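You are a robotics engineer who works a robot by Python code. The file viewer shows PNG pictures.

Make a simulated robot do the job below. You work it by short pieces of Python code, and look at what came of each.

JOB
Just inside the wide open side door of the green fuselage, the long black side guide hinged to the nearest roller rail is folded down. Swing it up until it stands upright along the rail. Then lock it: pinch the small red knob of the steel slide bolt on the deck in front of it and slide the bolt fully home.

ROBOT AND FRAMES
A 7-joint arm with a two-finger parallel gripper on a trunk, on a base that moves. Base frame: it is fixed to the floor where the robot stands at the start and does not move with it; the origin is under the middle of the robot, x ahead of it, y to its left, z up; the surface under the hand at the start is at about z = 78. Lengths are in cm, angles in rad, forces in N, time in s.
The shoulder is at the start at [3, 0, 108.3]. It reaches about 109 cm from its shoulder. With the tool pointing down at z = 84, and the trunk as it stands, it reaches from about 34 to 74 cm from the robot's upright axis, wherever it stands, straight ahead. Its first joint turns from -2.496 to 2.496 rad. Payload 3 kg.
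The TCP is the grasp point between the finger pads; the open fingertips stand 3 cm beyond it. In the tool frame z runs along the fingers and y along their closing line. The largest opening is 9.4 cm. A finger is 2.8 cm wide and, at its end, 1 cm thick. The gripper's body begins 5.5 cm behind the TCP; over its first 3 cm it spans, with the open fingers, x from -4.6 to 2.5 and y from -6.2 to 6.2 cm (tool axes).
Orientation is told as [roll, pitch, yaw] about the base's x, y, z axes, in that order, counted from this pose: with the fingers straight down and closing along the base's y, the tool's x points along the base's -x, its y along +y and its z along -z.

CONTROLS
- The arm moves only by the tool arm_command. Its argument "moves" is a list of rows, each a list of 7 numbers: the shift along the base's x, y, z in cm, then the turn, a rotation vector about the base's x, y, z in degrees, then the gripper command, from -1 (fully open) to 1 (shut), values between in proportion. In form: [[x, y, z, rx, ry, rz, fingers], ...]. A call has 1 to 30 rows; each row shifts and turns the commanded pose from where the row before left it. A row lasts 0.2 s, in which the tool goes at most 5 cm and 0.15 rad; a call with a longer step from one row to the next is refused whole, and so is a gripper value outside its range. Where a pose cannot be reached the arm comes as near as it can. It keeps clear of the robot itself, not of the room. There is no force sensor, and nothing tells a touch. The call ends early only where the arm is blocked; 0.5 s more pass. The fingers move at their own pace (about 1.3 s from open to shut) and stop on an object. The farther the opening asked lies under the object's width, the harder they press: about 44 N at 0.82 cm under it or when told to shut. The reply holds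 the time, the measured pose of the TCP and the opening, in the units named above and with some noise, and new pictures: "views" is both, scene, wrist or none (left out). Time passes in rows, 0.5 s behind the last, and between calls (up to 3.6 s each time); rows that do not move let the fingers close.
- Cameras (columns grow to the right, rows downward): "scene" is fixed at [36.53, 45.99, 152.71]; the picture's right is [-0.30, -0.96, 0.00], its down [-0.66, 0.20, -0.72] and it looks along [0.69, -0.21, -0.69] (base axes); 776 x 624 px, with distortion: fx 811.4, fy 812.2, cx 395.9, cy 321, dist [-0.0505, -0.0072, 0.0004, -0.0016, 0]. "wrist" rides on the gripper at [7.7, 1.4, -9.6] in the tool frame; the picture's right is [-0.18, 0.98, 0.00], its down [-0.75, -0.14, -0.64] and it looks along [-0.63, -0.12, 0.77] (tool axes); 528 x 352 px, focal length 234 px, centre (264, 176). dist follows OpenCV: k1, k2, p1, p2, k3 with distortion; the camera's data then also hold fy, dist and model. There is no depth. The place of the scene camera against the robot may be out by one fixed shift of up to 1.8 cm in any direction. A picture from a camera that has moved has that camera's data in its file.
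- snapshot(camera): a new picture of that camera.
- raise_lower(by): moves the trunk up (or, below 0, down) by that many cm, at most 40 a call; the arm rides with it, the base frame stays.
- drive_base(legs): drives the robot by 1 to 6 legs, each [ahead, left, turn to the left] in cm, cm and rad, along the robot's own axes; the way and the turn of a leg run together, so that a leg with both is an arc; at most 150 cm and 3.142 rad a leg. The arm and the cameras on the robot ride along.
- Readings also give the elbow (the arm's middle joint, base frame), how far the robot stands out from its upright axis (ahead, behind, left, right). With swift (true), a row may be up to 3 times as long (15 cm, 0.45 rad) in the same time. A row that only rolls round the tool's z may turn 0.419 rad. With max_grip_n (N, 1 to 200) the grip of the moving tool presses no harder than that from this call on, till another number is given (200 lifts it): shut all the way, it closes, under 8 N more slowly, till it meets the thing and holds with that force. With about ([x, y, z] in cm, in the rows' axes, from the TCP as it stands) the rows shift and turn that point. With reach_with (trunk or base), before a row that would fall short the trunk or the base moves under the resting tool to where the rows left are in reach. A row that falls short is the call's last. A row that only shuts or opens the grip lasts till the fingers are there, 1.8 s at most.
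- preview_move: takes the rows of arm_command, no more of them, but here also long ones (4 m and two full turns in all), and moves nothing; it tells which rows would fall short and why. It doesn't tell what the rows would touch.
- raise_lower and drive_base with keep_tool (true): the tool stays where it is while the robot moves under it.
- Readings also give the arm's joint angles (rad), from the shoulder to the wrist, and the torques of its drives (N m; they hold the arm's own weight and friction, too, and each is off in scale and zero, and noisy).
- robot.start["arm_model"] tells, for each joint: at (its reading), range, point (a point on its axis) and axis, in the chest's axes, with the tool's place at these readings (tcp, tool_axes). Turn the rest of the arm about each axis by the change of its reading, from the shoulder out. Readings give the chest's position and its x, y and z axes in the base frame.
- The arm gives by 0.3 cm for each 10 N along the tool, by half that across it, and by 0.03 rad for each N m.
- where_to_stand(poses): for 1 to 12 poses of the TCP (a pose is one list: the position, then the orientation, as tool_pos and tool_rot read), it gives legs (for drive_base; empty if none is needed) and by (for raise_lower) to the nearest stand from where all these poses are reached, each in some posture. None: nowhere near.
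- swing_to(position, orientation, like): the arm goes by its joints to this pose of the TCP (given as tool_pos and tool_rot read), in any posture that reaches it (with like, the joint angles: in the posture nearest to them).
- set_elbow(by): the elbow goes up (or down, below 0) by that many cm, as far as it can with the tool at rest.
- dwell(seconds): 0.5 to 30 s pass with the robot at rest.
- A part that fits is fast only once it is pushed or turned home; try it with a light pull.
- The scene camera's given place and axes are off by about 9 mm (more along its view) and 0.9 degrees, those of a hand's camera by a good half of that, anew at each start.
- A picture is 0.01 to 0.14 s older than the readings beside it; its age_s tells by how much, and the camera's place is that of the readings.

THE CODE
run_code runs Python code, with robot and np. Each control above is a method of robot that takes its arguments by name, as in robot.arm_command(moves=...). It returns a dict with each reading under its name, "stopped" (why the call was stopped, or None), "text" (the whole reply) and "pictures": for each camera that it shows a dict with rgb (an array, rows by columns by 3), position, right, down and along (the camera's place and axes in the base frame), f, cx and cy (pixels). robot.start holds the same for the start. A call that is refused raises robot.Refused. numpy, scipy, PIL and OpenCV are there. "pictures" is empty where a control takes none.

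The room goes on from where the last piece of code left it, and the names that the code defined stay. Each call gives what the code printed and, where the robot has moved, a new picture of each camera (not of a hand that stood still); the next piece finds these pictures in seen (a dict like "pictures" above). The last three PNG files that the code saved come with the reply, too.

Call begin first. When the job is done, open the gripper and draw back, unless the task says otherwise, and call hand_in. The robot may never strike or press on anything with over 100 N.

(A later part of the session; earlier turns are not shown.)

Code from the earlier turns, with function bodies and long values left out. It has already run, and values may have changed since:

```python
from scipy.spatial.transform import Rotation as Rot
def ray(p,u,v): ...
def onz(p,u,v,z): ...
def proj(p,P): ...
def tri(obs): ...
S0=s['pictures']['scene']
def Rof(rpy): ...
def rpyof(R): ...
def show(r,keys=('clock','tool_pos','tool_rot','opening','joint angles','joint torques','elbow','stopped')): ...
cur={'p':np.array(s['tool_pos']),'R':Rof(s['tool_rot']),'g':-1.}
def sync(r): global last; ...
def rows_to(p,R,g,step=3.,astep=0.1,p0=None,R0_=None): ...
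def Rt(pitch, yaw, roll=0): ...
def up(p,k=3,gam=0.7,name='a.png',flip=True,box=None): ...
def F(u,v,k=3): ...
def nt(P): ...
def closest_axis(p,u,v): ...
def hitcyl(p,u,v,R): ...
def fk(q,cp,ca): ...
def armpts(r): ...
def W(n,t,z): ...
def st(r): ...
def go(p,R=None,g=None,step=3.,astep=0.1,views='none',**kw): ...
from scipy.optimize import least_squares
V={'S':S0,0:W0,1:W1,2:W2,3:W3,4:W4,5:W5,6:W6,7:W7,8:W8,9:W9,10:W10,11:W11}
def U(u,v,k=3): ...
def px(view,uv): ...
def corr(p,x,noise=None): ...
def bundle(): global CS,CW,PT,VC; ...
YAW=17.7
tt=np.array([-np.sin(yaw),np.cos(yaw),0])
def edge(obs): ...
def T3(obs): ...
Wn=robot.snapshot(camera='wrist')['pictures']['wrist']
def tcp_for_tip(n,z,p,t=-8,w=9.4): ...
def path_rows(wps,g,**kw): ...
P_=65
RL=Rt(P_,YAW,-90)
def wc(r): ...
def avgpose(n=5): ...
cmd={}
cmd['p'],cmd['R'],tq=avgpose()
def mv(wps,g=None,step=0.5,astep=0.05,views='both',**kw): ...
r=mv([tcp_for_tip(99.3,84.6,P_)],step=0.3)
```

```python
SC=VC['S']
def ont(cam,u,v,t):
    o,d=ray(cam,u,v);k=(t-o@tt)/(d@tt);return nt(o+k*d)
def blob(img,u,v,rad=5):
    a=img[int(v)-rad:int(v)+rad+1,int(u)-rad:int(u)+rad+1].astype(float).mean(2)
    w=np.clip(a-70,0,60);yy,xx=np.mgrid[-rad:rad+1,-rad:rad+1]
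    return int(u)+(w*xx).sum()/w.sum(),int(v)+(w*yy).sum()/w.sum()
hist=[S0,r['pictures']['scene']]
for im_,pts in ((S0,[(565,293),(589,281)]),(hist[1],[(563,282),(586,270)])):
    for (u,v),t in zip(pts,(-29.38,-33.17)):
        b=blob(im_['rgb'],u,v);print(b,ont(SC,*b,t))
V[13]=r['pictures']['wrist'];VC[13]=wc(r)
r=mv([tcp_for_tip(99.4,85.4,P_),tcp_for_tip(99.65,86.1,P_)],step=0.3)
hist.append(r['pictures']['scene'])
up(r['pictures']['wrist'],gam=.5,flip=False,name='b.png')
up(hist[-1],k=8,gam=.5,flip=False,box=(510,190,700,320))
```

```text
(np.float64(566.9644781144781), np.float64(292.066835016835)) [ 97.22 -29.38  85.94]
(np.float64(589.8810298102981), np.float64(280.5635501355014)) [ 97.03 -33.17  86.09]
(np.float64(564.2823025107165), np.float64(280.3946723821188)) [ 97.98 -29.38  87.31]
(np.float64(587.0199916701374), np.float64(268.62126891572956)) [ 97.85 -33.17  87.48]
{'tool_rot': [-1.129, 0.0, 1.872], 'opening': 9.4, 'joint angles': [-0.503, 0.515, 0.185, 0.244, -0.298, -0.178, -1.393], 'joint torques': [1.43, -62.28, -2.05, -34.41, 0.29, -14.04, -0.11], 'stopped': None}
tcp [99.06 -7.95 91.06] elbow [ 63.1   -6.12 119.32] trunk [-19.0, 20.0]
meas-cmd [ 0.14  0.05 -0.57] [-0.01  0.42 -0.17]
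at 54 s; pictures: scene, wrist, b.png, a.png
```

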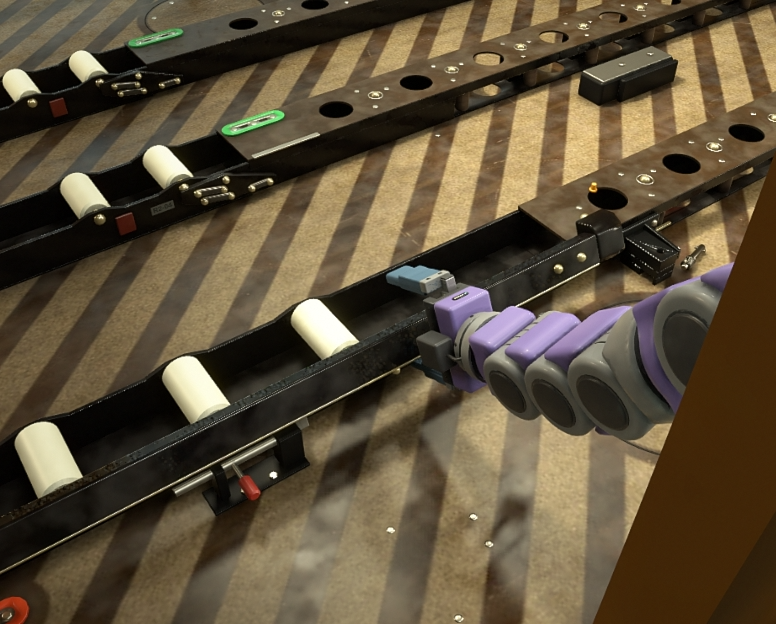

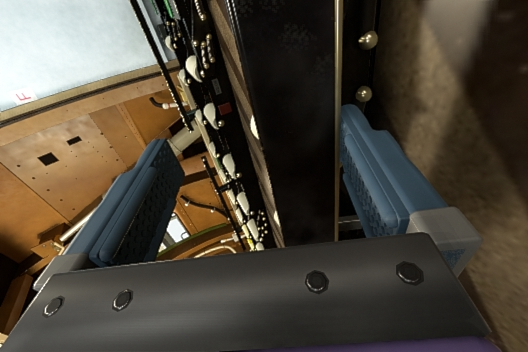

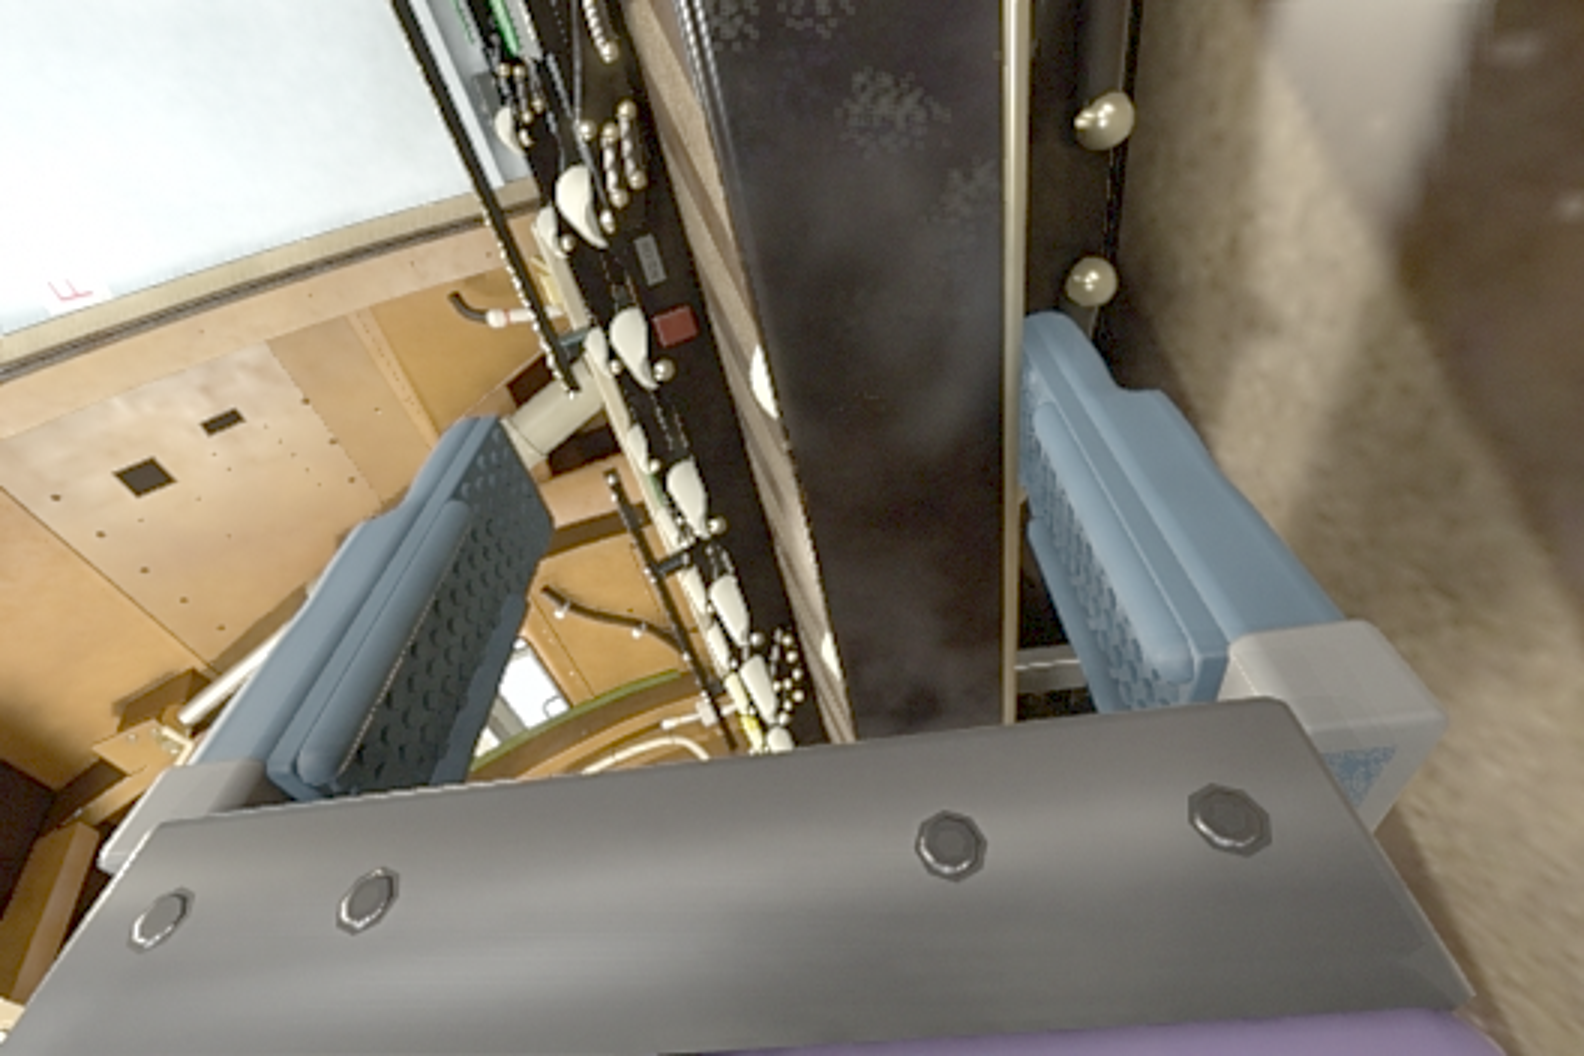

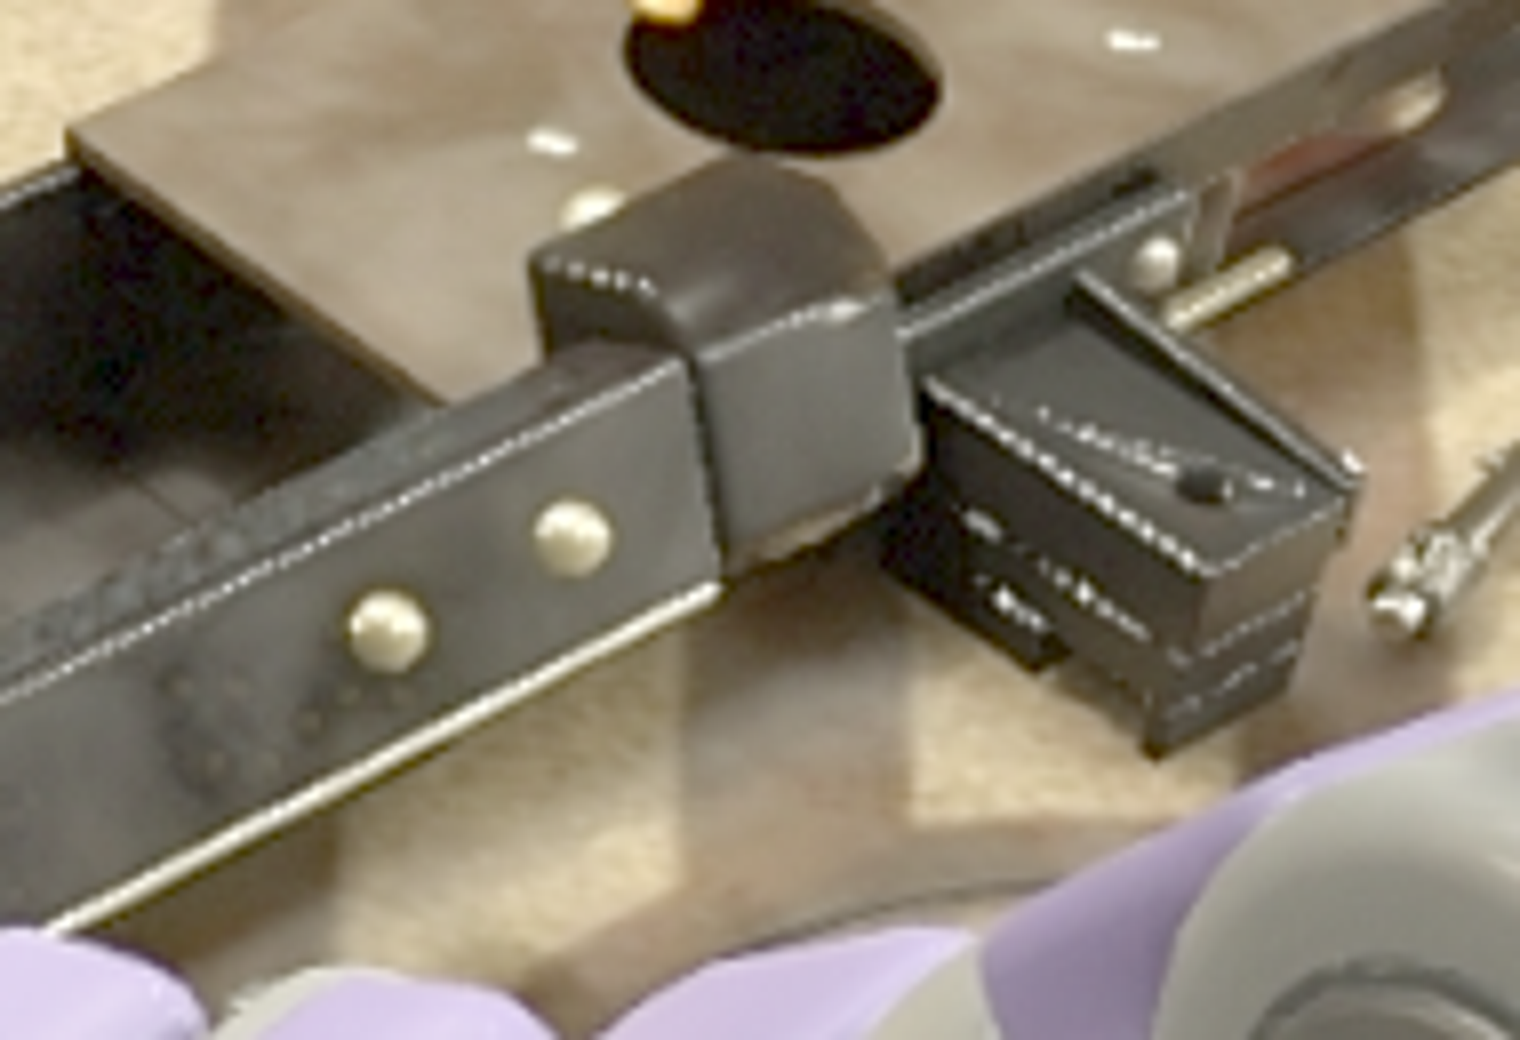

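```python
V[14]=r['pictures']['wrist'];VC[14]=wc(r)
for (u,v),t in zip([(558,268),(581,257)],(-29.38,-33.17)):
    b=blob(hist[2]['rgb'],u,v);print(b,ont(SC,*b,t))
up(hist[0],k=8,gam=.5,flip=False,box=(510,190,700,320),name='a.png')
up(hist[1],k=8,gam=.5,flip=False,box=(510,190,700,320),name='b.png')
up(hist[2],k=8,gam=.5,flip=False,box=(160,390,350,530),name='c.png')
def tipnow(w=9.4):
    Rm=cur['R'];y=Rm[:,1]*(1 if Rm[2,1]<0 else -1)
    return nt(cur['p']+3*Rm[:,2]+w/2*y)
print(tipnow())
```

```text
(np.float64(558.4436750340052), np.float64(267.3765302337084)) [ 99.27 -29.38  88.53]
(np.float64(581.5141444342227), np.float64(255.99160533578657)) [ 99.09 -33.17  88.7 ]
[99.76 -7.96 85.53]
at 54 s; pictures: a.png, b.png, c.png
```

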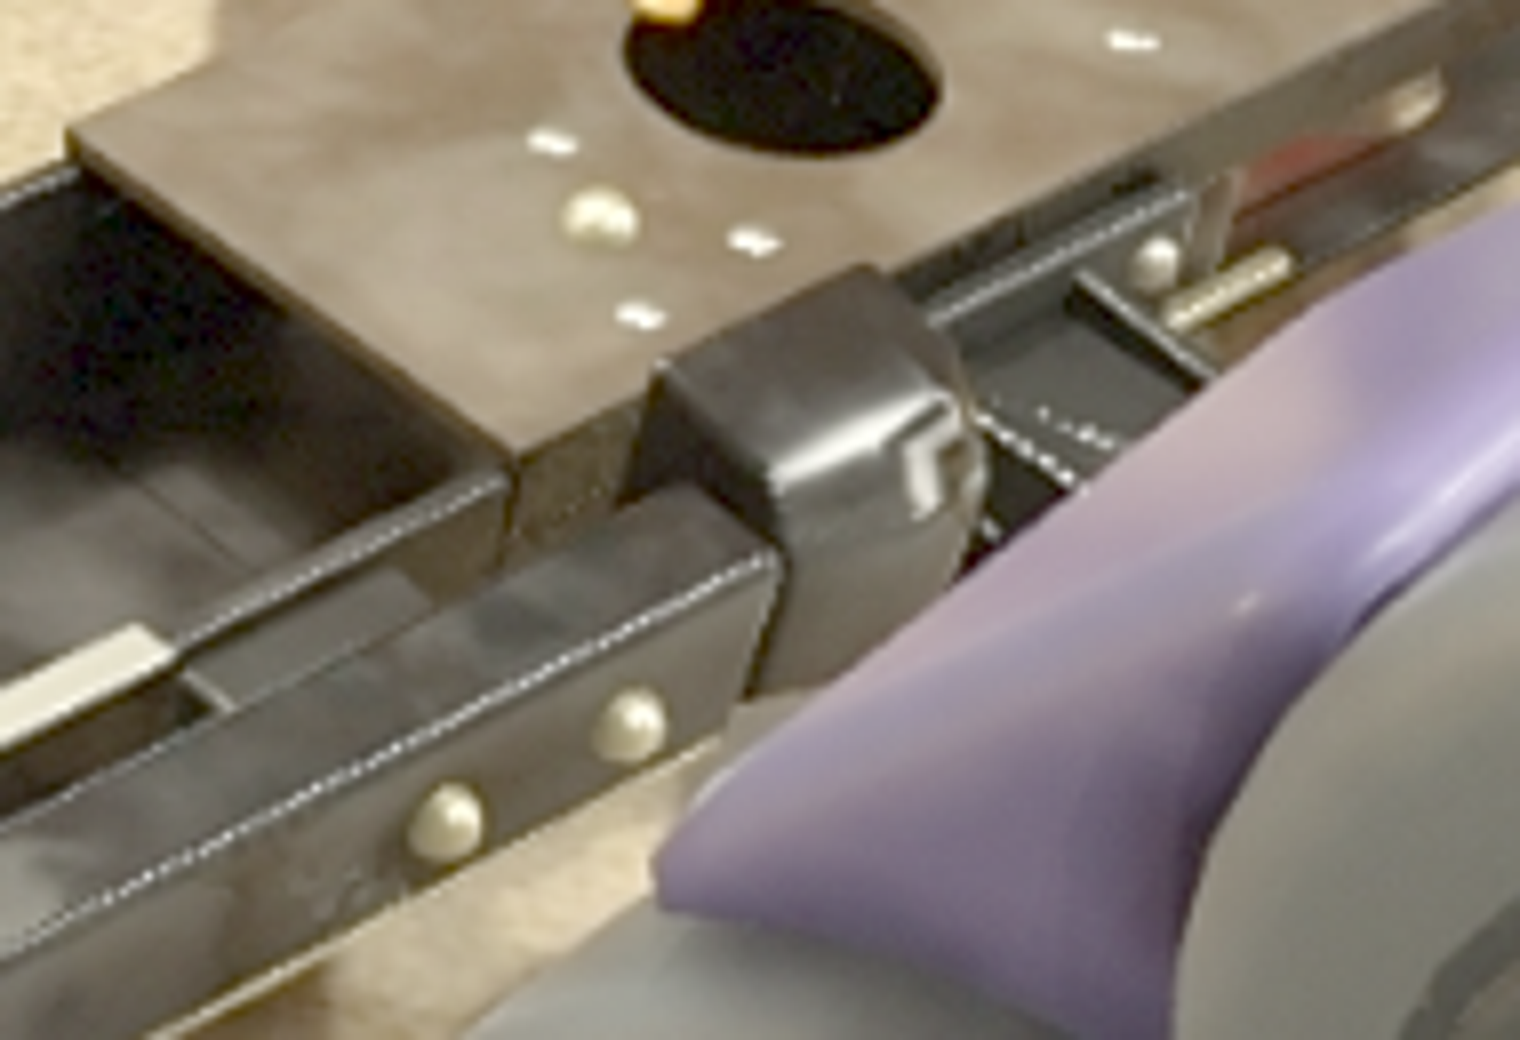

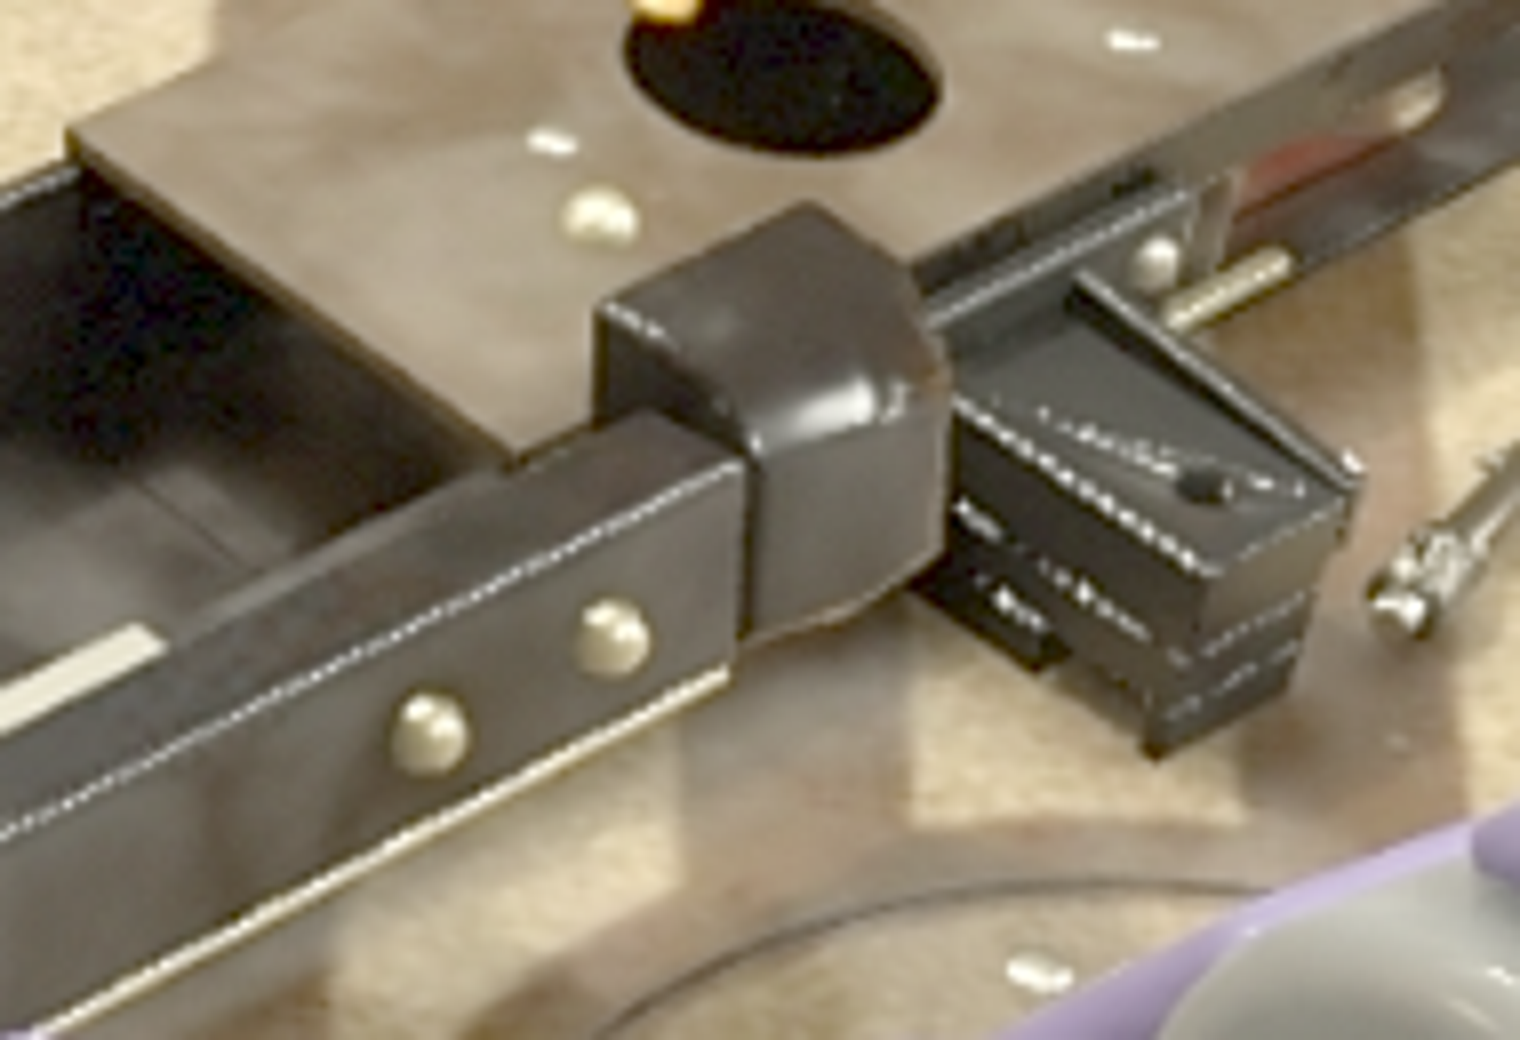

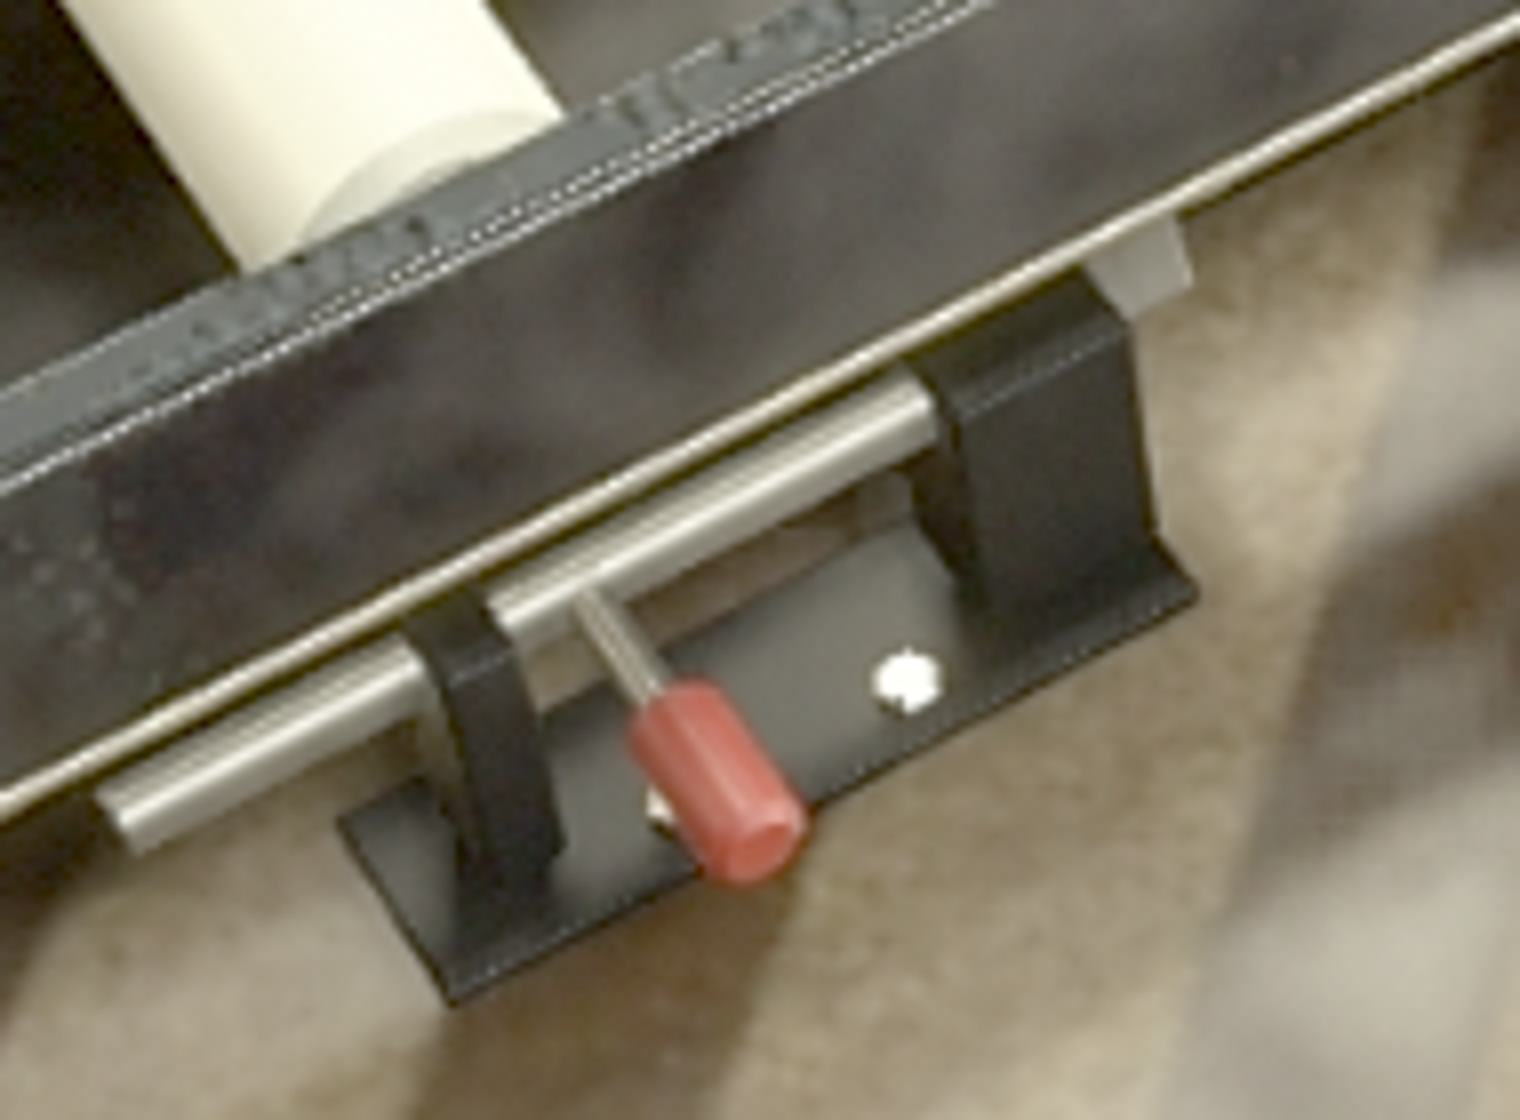

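```python
def C8(u,v,x0=510,y0=190): return (x0+u/8-.5,y0+v/8-.5)
TR={'r1':([97.39,-29.38,85.84],[(447,824),(430,733),(387,631)]),
'r2':([97.3,-33.17,85.9],[(630,724),(612,637),(572,538)]),
'FT':([97.45,-35.8,87.7],[(772,555),(742,460),(682,360)]),
'FB':([97.86,-35.8,83.8],[None,(730,680),(718,592)]),
'cap':([101,-35.8,89],[(660,365),(600,303),(533,265)])}
def rotp(P,H,th):
    d=np.array([P[0]-H[0],P[2]-H[1]]);c,s_=np.cos(th),np.sin(th)
    return np.array([H[0]+c*d[0]+s_*d[1],P[1],H[1]-s_*d[0]+c*d[1]])
def fith():
    global H,TH,GP
    names=list(TR);m=max(len(TR[n][1]) for n in names)
    def res(x):
        H=x[:2];th=np.r_[0,x[2:1+m]];X=x[1+m:].reshape(-1,3);o=[]
        for i,n in enumerate(names):
            for k,uv in enumerate(TR[n][1]):
                if uv: o+=list((proj(SC,W(*rotp(X[i],H,th[k])))[0]-C8(*uv))/.4)
            o+=list((X[i]-TR[n][0])/({'r':[.15]*3,'F':[.2,1,.2],'c':[2,1,2]}[n[0]]))
        return np.array(o)
    sol=least_squares(res,np.r_[103.3,84,np.arange(1,m)*.27,np.ravel([TR[n][0] for n in names])])
    H=sol.x[:2];TH=np.degrees(sol.x[2:1+m]);GP=dict(zip(names,sol.x[1+m:].reshape(-1,3)))
    cov=np.linalg.inv(sol.jac.T@sol.jac)
    print('H',H,'+-',np.sqrt(np.diag(cov))[:2],'th',TH,'cost',sol.cost);print(GP)
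fith()
FB=np.array([97.86,0,83.69]);FT=np.array([97.44,0,87.6])
e=(FT-FB)/np.linalg.norm(FT-FB);dep=np.array([e[2],0,-e[0]]);BB=FB+2.2*dep
for th in (0,TH[0],TH[1],45,60,75,90,97): print(round(th),rotp(FB,H,np.radians(th))[[0,2]],rotp(BB,H,np.radians(th))[[0,2]],rotp(FB+1.1*dep,H,np.radians(th))[[0,2]])
```

```text
H [102.95  83.95] +- [0.21 0.24] th [14.7  31.21] cost 6.558719098072462
{'r1': array([ 97.35, -29.24,  85.87]), 'r2': array([ 97.34, -33.21,  85.9 ]), 'FT': array([ 97.66, -36.47,  87.62]), 'FB': array([ 97.68, -36.15,  83.78]), 'cap': array([101.09, -36.96,  89.08])}
0 [97.86 83.69] [100.05  83.92] [98.95 83.81]
15 [97.96 84.99] [100.14  84.66] [99.05 84.83]
31 [98.46 86.37] [100.45  85.43] [99.46 85.9 ]
45 [99.17 87.37] [100.88  85.99] [100.02  86.68]
60 [100.18  88.23] [101.48  86.45] [100.83  87.34]
75 [101.38  88.8 ] [102.17  86.75] [101.78  87.78]
90 [102.69  89.04] [102.92  86.85] [102.81  87.95]
97 [103.31  89.04] [103.28  86.84] [103.3   87.94]
at 54 s; pictures: none, as the robot has not moved
```

```python
CP=FB+1.3*dep
def tip_at(th,load=0.4):
    P=rotp(CP,H,np.radians(th));a=np.radians(th)
    return tcp_for_tip(P[0]+load*np.sin(a)*0.6,P[2]+load*np.cos(a),P_)
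print(nt(cmd['p']),nt(tip_at(31,.55)))
r=mv([tip_at(th,.5) for th in np.arange(35,66,3)],step=0.35)
hist.append(r['pictures']['scene']);print(tipnow())
up(r['pictures']['wrist'],gam=.5,flip=False,name='b.png')
up(hist[-1],k=8,gam=.5,flip=False,box=(510,190,700,320))
```

```text
[98.92 -8.   91.63] [99.07 -8.   91.8 ]
{'tool_rot': [-1.131, -0.002, 1.876], 'opening': 9.39, 'joint angles': [-0.473, 0.515, 0.157, 0.222, -0.314, -0.147, -1.354], 'joint torques': [1.69, -37.97, -2.13, -20.72, 0.17, -6.38, -0.21], 'stopped': None}
tcp [100.97  -8.05  93.4 ] elbow [ 63.71  -6.04 119.93] trunk [-19.0, 20.0]
meas-cmd [ 0.2  -0.05  0.32] [0.13 0.34 0.06]
[101.69  -8.04  87.87]
at 57 s; pictures: scene, wrist, b.png, a.png
```

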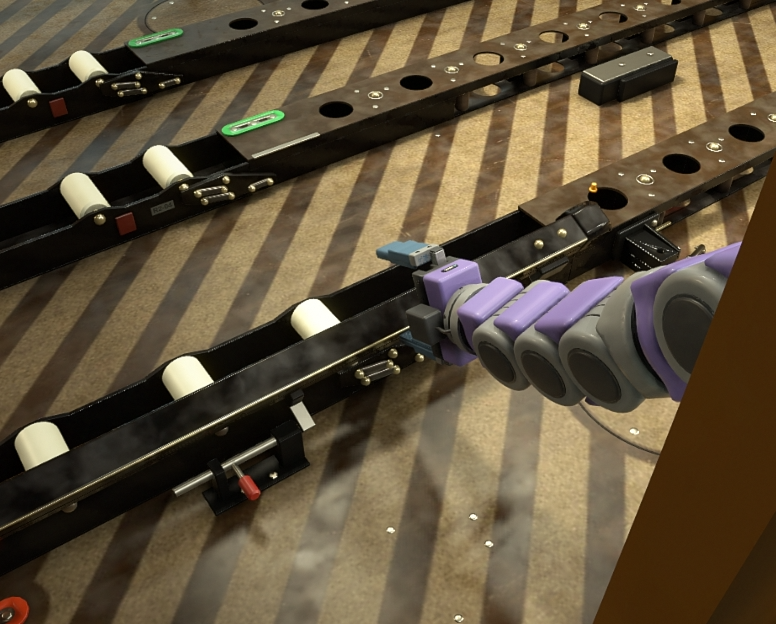

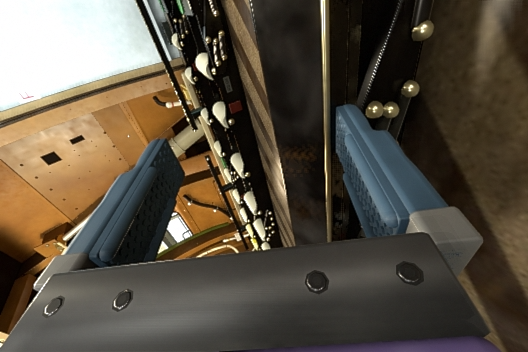

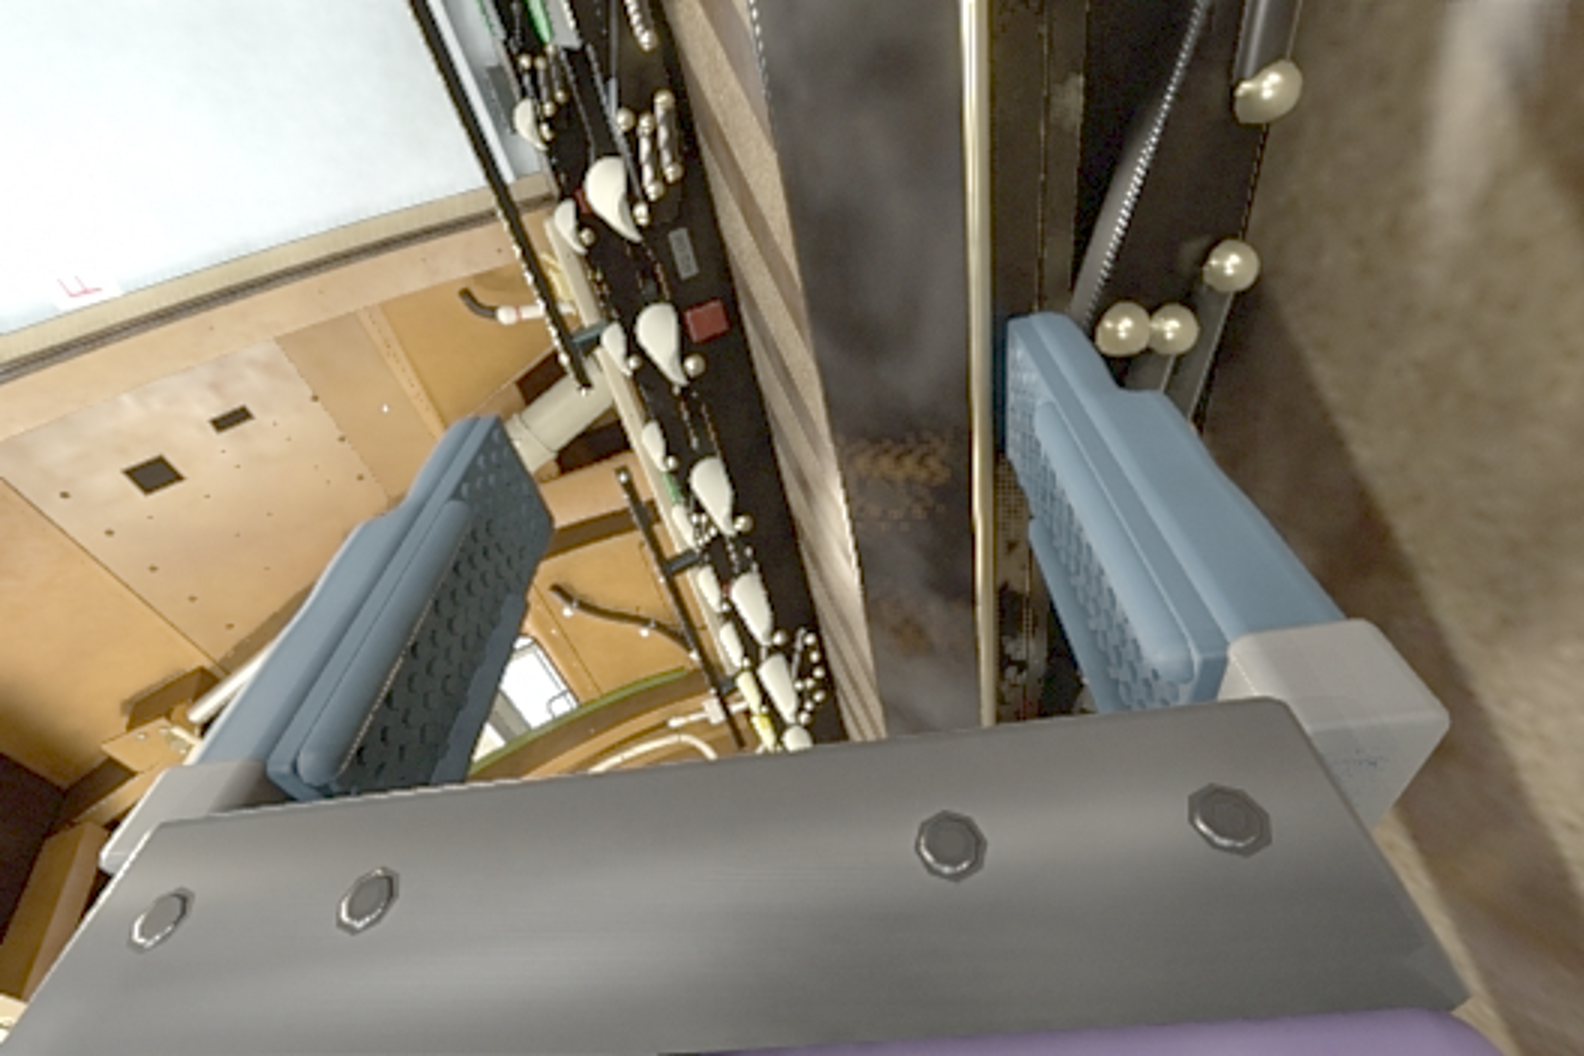

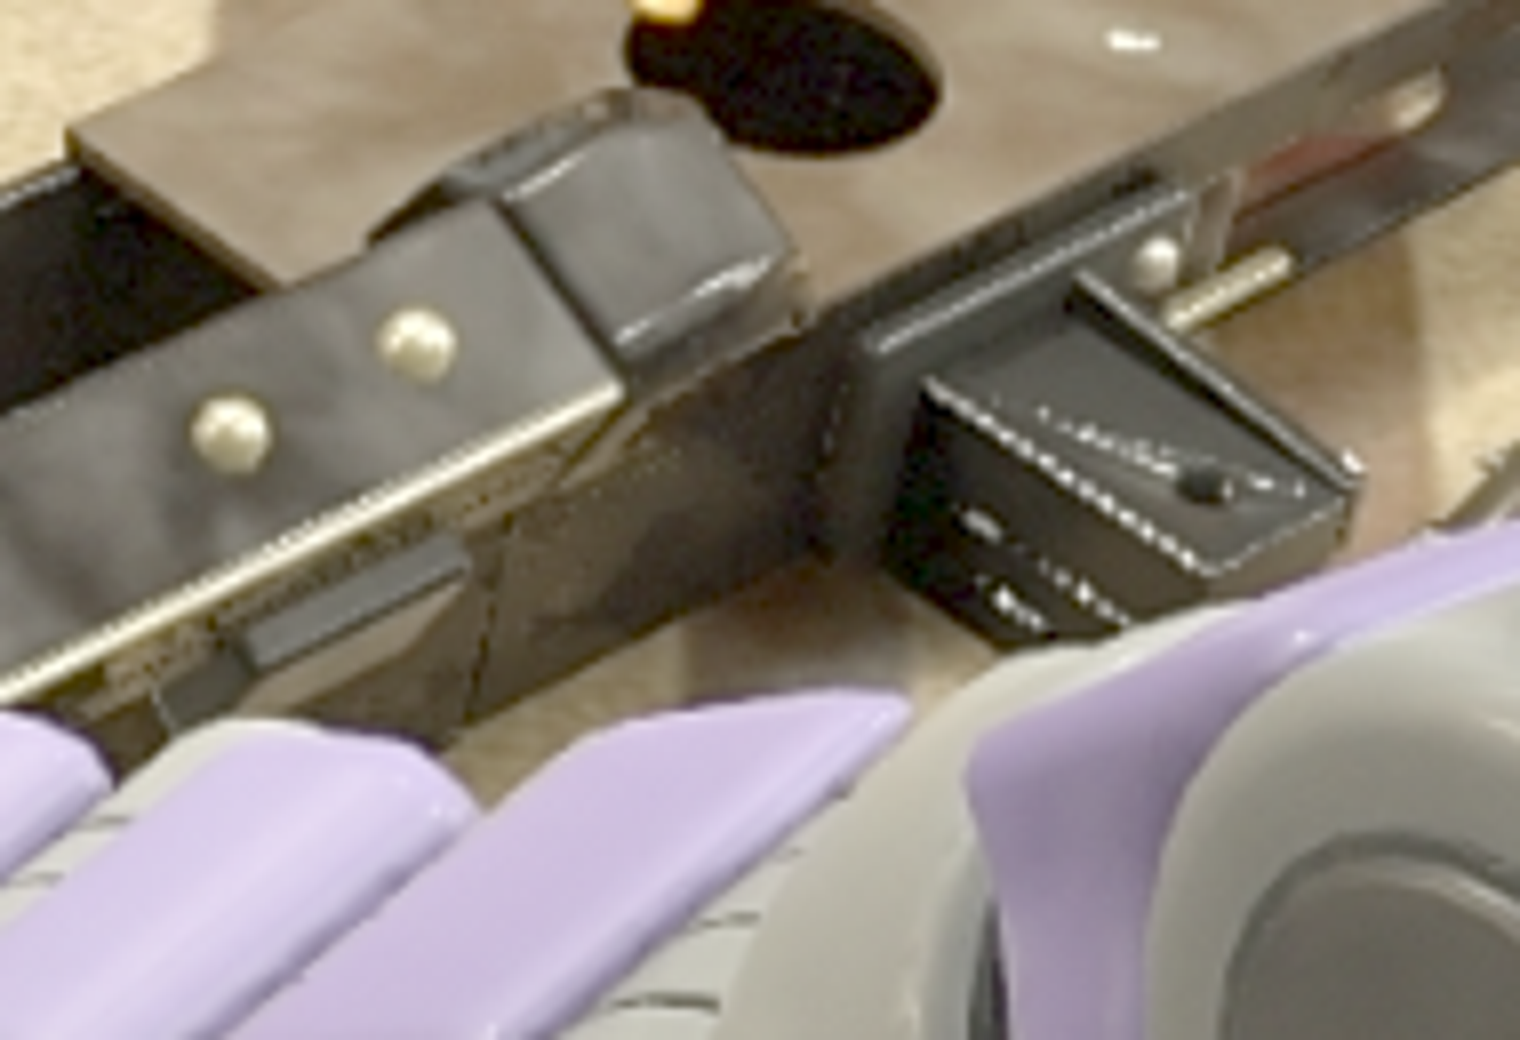

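```python
for n,uv in dict(r1=(231,434),r2=(418,346),FT=(492,200),FB=(622,390),cap=(370,240)).items(): TR[n][1].append(uv)
fith()
print([ (th,rotp(CP,H,np.radians(th))[[0,2]]) for th in (TH[-1],80,90,97)])
tp=tipnow();cp=nt(cmd['p'])
wps=[cmd['p']+W(0.6,0,0.12),cmd['p']+W(1.2,0,0.12)]
r=mv(wps,step=0.25)
hist.append(r['pictures']['scene']);print(tipnow())
up(r['pictures']['wrist'],gam=.5,flip=False,name='b.png')
up(hist[-1],k=8,gam=.5,flip=False,box=(510,190,700,320))
```

```text
H [103.18  83.69] +- [0.08 0.14] th [13.81 29.39 67.41] cost 9.900280682625489
{'r1': array([ 97.34, -29.23,  85.89]), 'r2': array([ 97.36, -33.25,  85.89]), 'FT': array([ 97.64, -36.46,  87.65]), 'FB': array([ 97.65, -36.2 ,  83.78]), 'cap': array([101.01, -36.84,  89.12])}
[(np.float64(67.4123880241408), array([101.76,  87.47])), (80, array([102.62,  87.69])), (90, array([103.32,  87.73])), (97, array([103.81,  87.68]))]
{'tool_rot': [-1.134, -0.002, 1.877], 'opening': 9.39, 'joint angles': [-0.452, 0.529, 0.138, 0.199, -0.318, -0.131, -1.325], 'joint torques': [0.68, -23.1, -1.41, -7.02, -0.05, -0.63, -0.18], 'stopped': None}
tcp [102.12  -7.93  93.23] elbow [ 64.5   -5.94 119.04] trunk [-19.0, 20.0]
meas-cmd [0.15 0.07 0.03] [0.18 0.18 0.11]
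[102.85  -7.93  87.7 ]
at 59 s; pictures: scene, wrist, b.png, a.png
```

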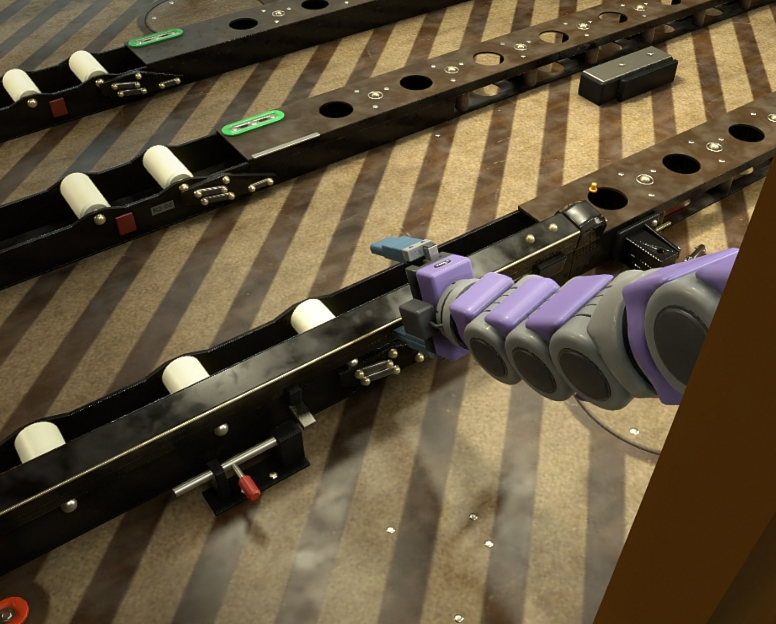

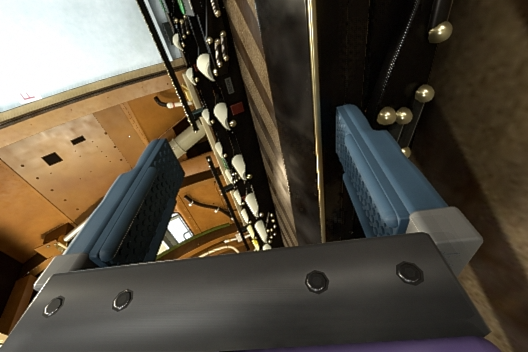

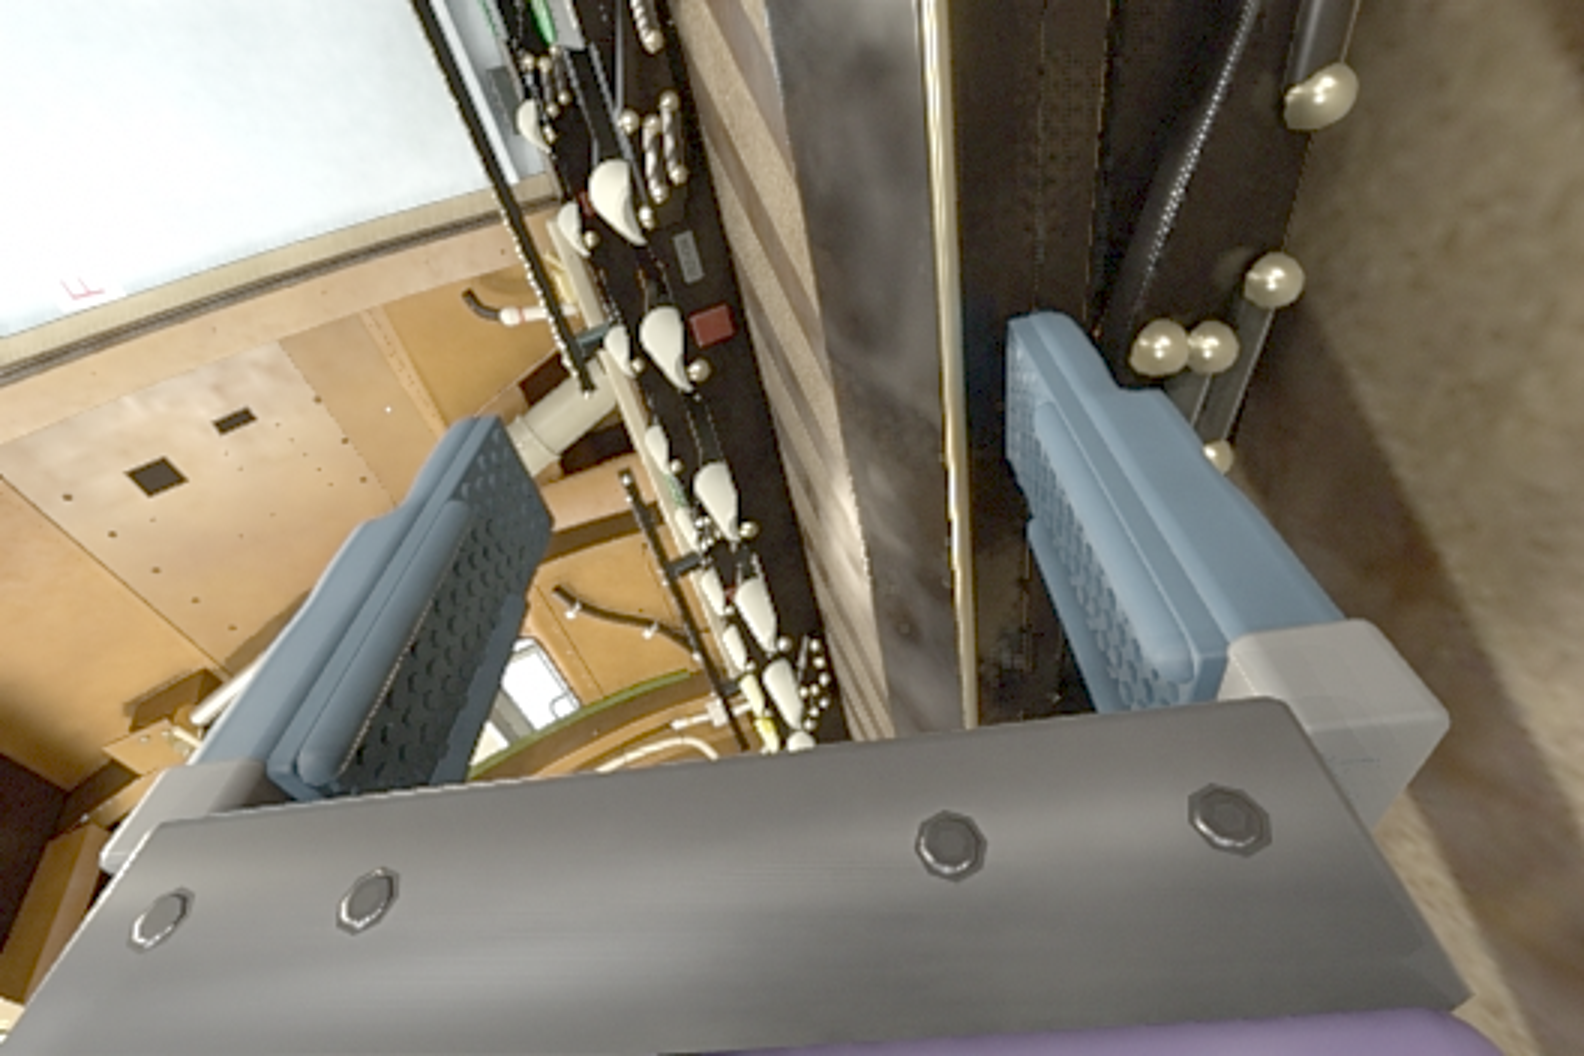

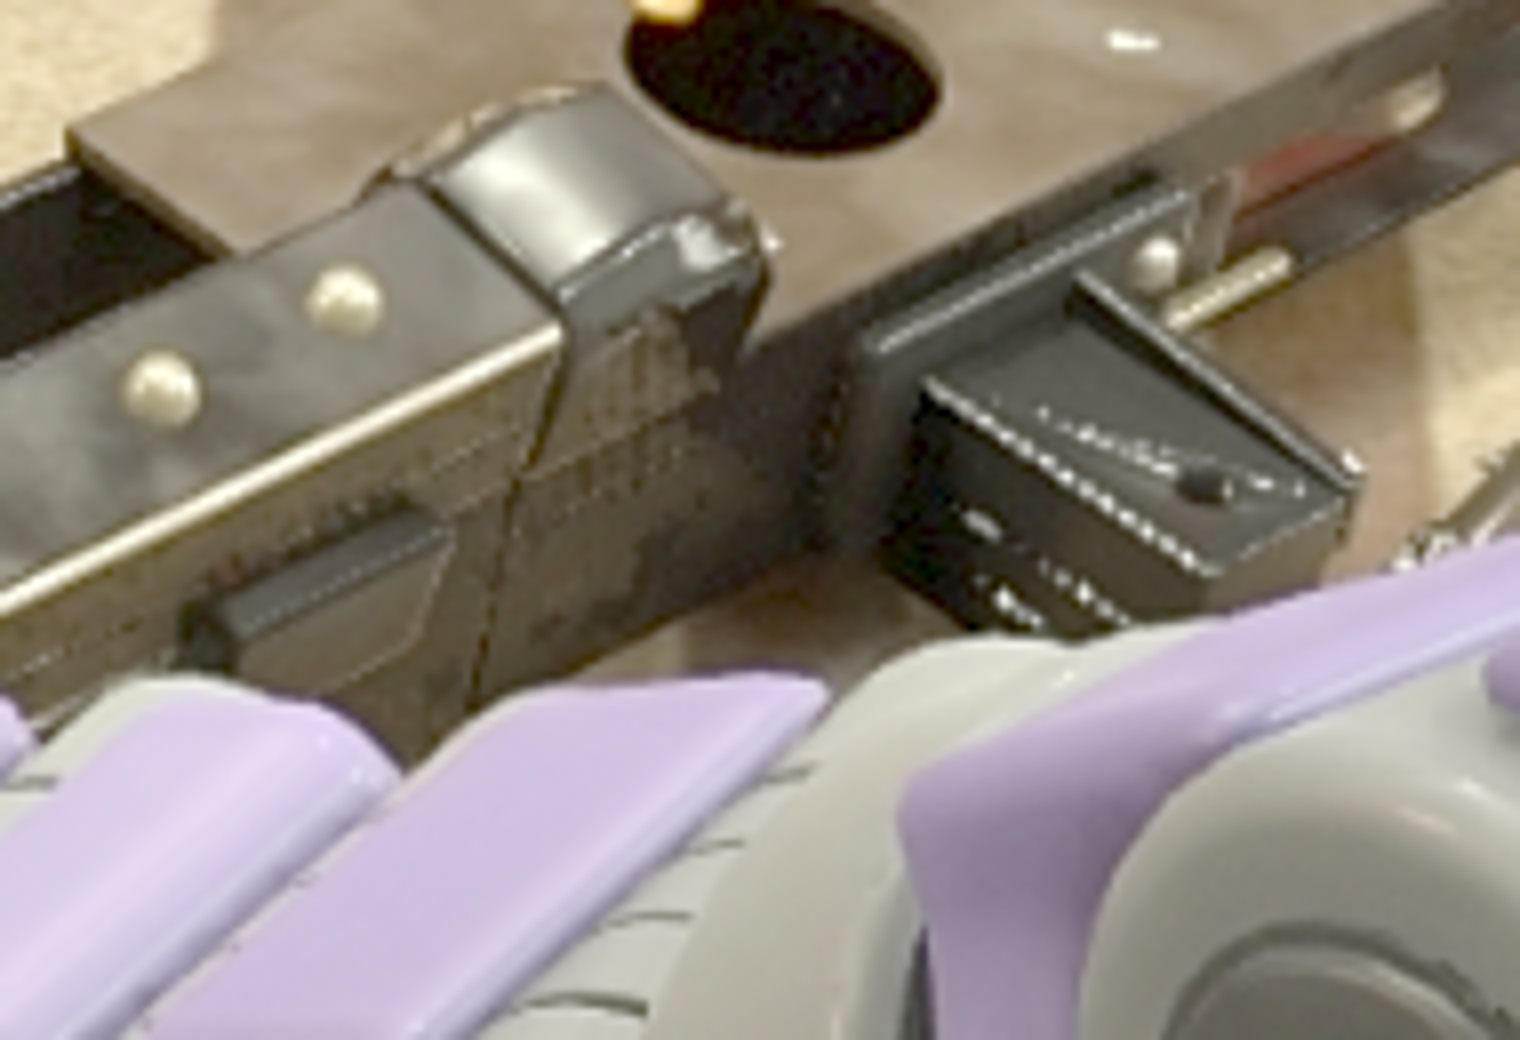

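```python
for n,uv in dict(r1=(162,389),r2=(345,301),FT=(412,185),FB=(560,332),cap=None).items(): TR[n][1].append(uv)
fith()
for n in GP: print(n,rotp(GP[n],H,np.radians(TH[-1])))
print(rotp(CP,H,np.radians(TH[-1])),tipnow())
for i in range(4):
    r=mv([cmd['p']+W(0.25,0,0.0)],step=0.25)
    im_=r['pictures']['scene']['rgb'];print(tipnow(),np.round(blob(im_,530,238),2),np.round(blob(im_,553,227),2))
    if abs(r['joint torques'][5]+0.65)>2.0 or abs(r['joint torques'][1]+23)>6 or abs(r['joint torques'][3]+6)>5: break
```

```text
H [103.18  83.68] +- [0.07 0.13] th [13.81 29.38 67.41 82.56] cost 10.481377484104122
{'r1': array([ 97.34, -29.24,  85.88]), 'r2': array([ 97.35, -33.25,  85.89]), 'FT': array([ 97.65, -36.46,  87.65]), 'FB': array([ 97.65, -36.2 ,  83.78]), 'cap': array([101.01, -36.84,  89.12])}
r1 [104.6  -29.24  89.75]
r2 [104.61 -33.25  89.74]
FT [106.39 -36.46  89.68]
FB [102.56 -36.2   89.17]
cap [108.29 -36.84  86.54]
[102.8    0.    87.69] [102.85  -7.93  87.7 ]
{'tool_rot': [-1.132, -0.002, 1.877], 'opening': 9.39, 'joint angles': [-0.447, 0.531, 0.134, 0.194, -0.319, -0.126, -1.318], 'joint torques': [2.33, -23.38, -1.65, -5.41, -0.07, -0.89, -0.02], 'stopped': None}
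tcp [102.41  -8.06  93.25] elbow [ 64.32  -6.36 119.01] trunk [-19.0, 20.0]
meas-cmd [ 0.18 -0.06  0.05] [0.15 0.29 0.11]
[103.13  -8.05  87.72] [529.8  237.39] [552.89 226.4 ]
{'tool_rot': [-1.129, -0.003, 1.877], 'opening': 9.39, 'joint angles': [-0.44, 0.532, 0.127, 0.19, -0.321, -0.122, -1.312], 'joint torques': [2.47, -23.67, -1.0, -6.81, -0.02, -1.08, -0.24], 'stopped': None}
tcp [102.47  -8.04  93.18] elbow [ 64.78  -6.18 118.7 ] trunk [-19.0, 20.0]
meas-cmd [-0.01 -0.04 -0.02] [0.15 0.47 0.11]
[103.17  -8.03  87.65] [528.78 236.83] [552.1  225.85]
{'tool_rot': [-1.129, -0.001, 1.877], 'opening': 9.39, 'joint angles': [-0.433, 0.538, 0.122, 0.183, -0.323, -0.117, -1.306], 'joint torques': [1.27, -25.53, -2.15, -6.92, -0.07, -1.49, -0.06], 'stopped': None}
tcp [102.79  -8.    93.23] elbow [ 64.39  -6.02 118.47] trunk [-19.0, 20.0]
meas-cmd [ 0.07 -0.    0.03] [0.04 0.43 0.11]
[103.5  -8.   87.7] [526.92 236.07] [550.27 225.28]
{'tool_rot': [-1.129, -0.003, 1.877], 'opening': 9.39, 'joint angles': [-0.428, 0.539, 0.117, 0.18, -0.325, -0.113, -1.3], 'joint torques': [1.71, -24.65, -2.12, -6.62, -0.15, -1.2, -0.02], 'stopped': None}
tcp [102.98  -8.    93.26] elbow [ 64.8   -6.03 118.46] trunk [-19.0, 20.0]
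meas-cmd [0.01 0.   0.06] [0.15 0.47 0.11]
[103.69  -7.98  87.73] [526.33 236.04] [549.61 225.19]
at 62 s; pictures: scene, wrist
```

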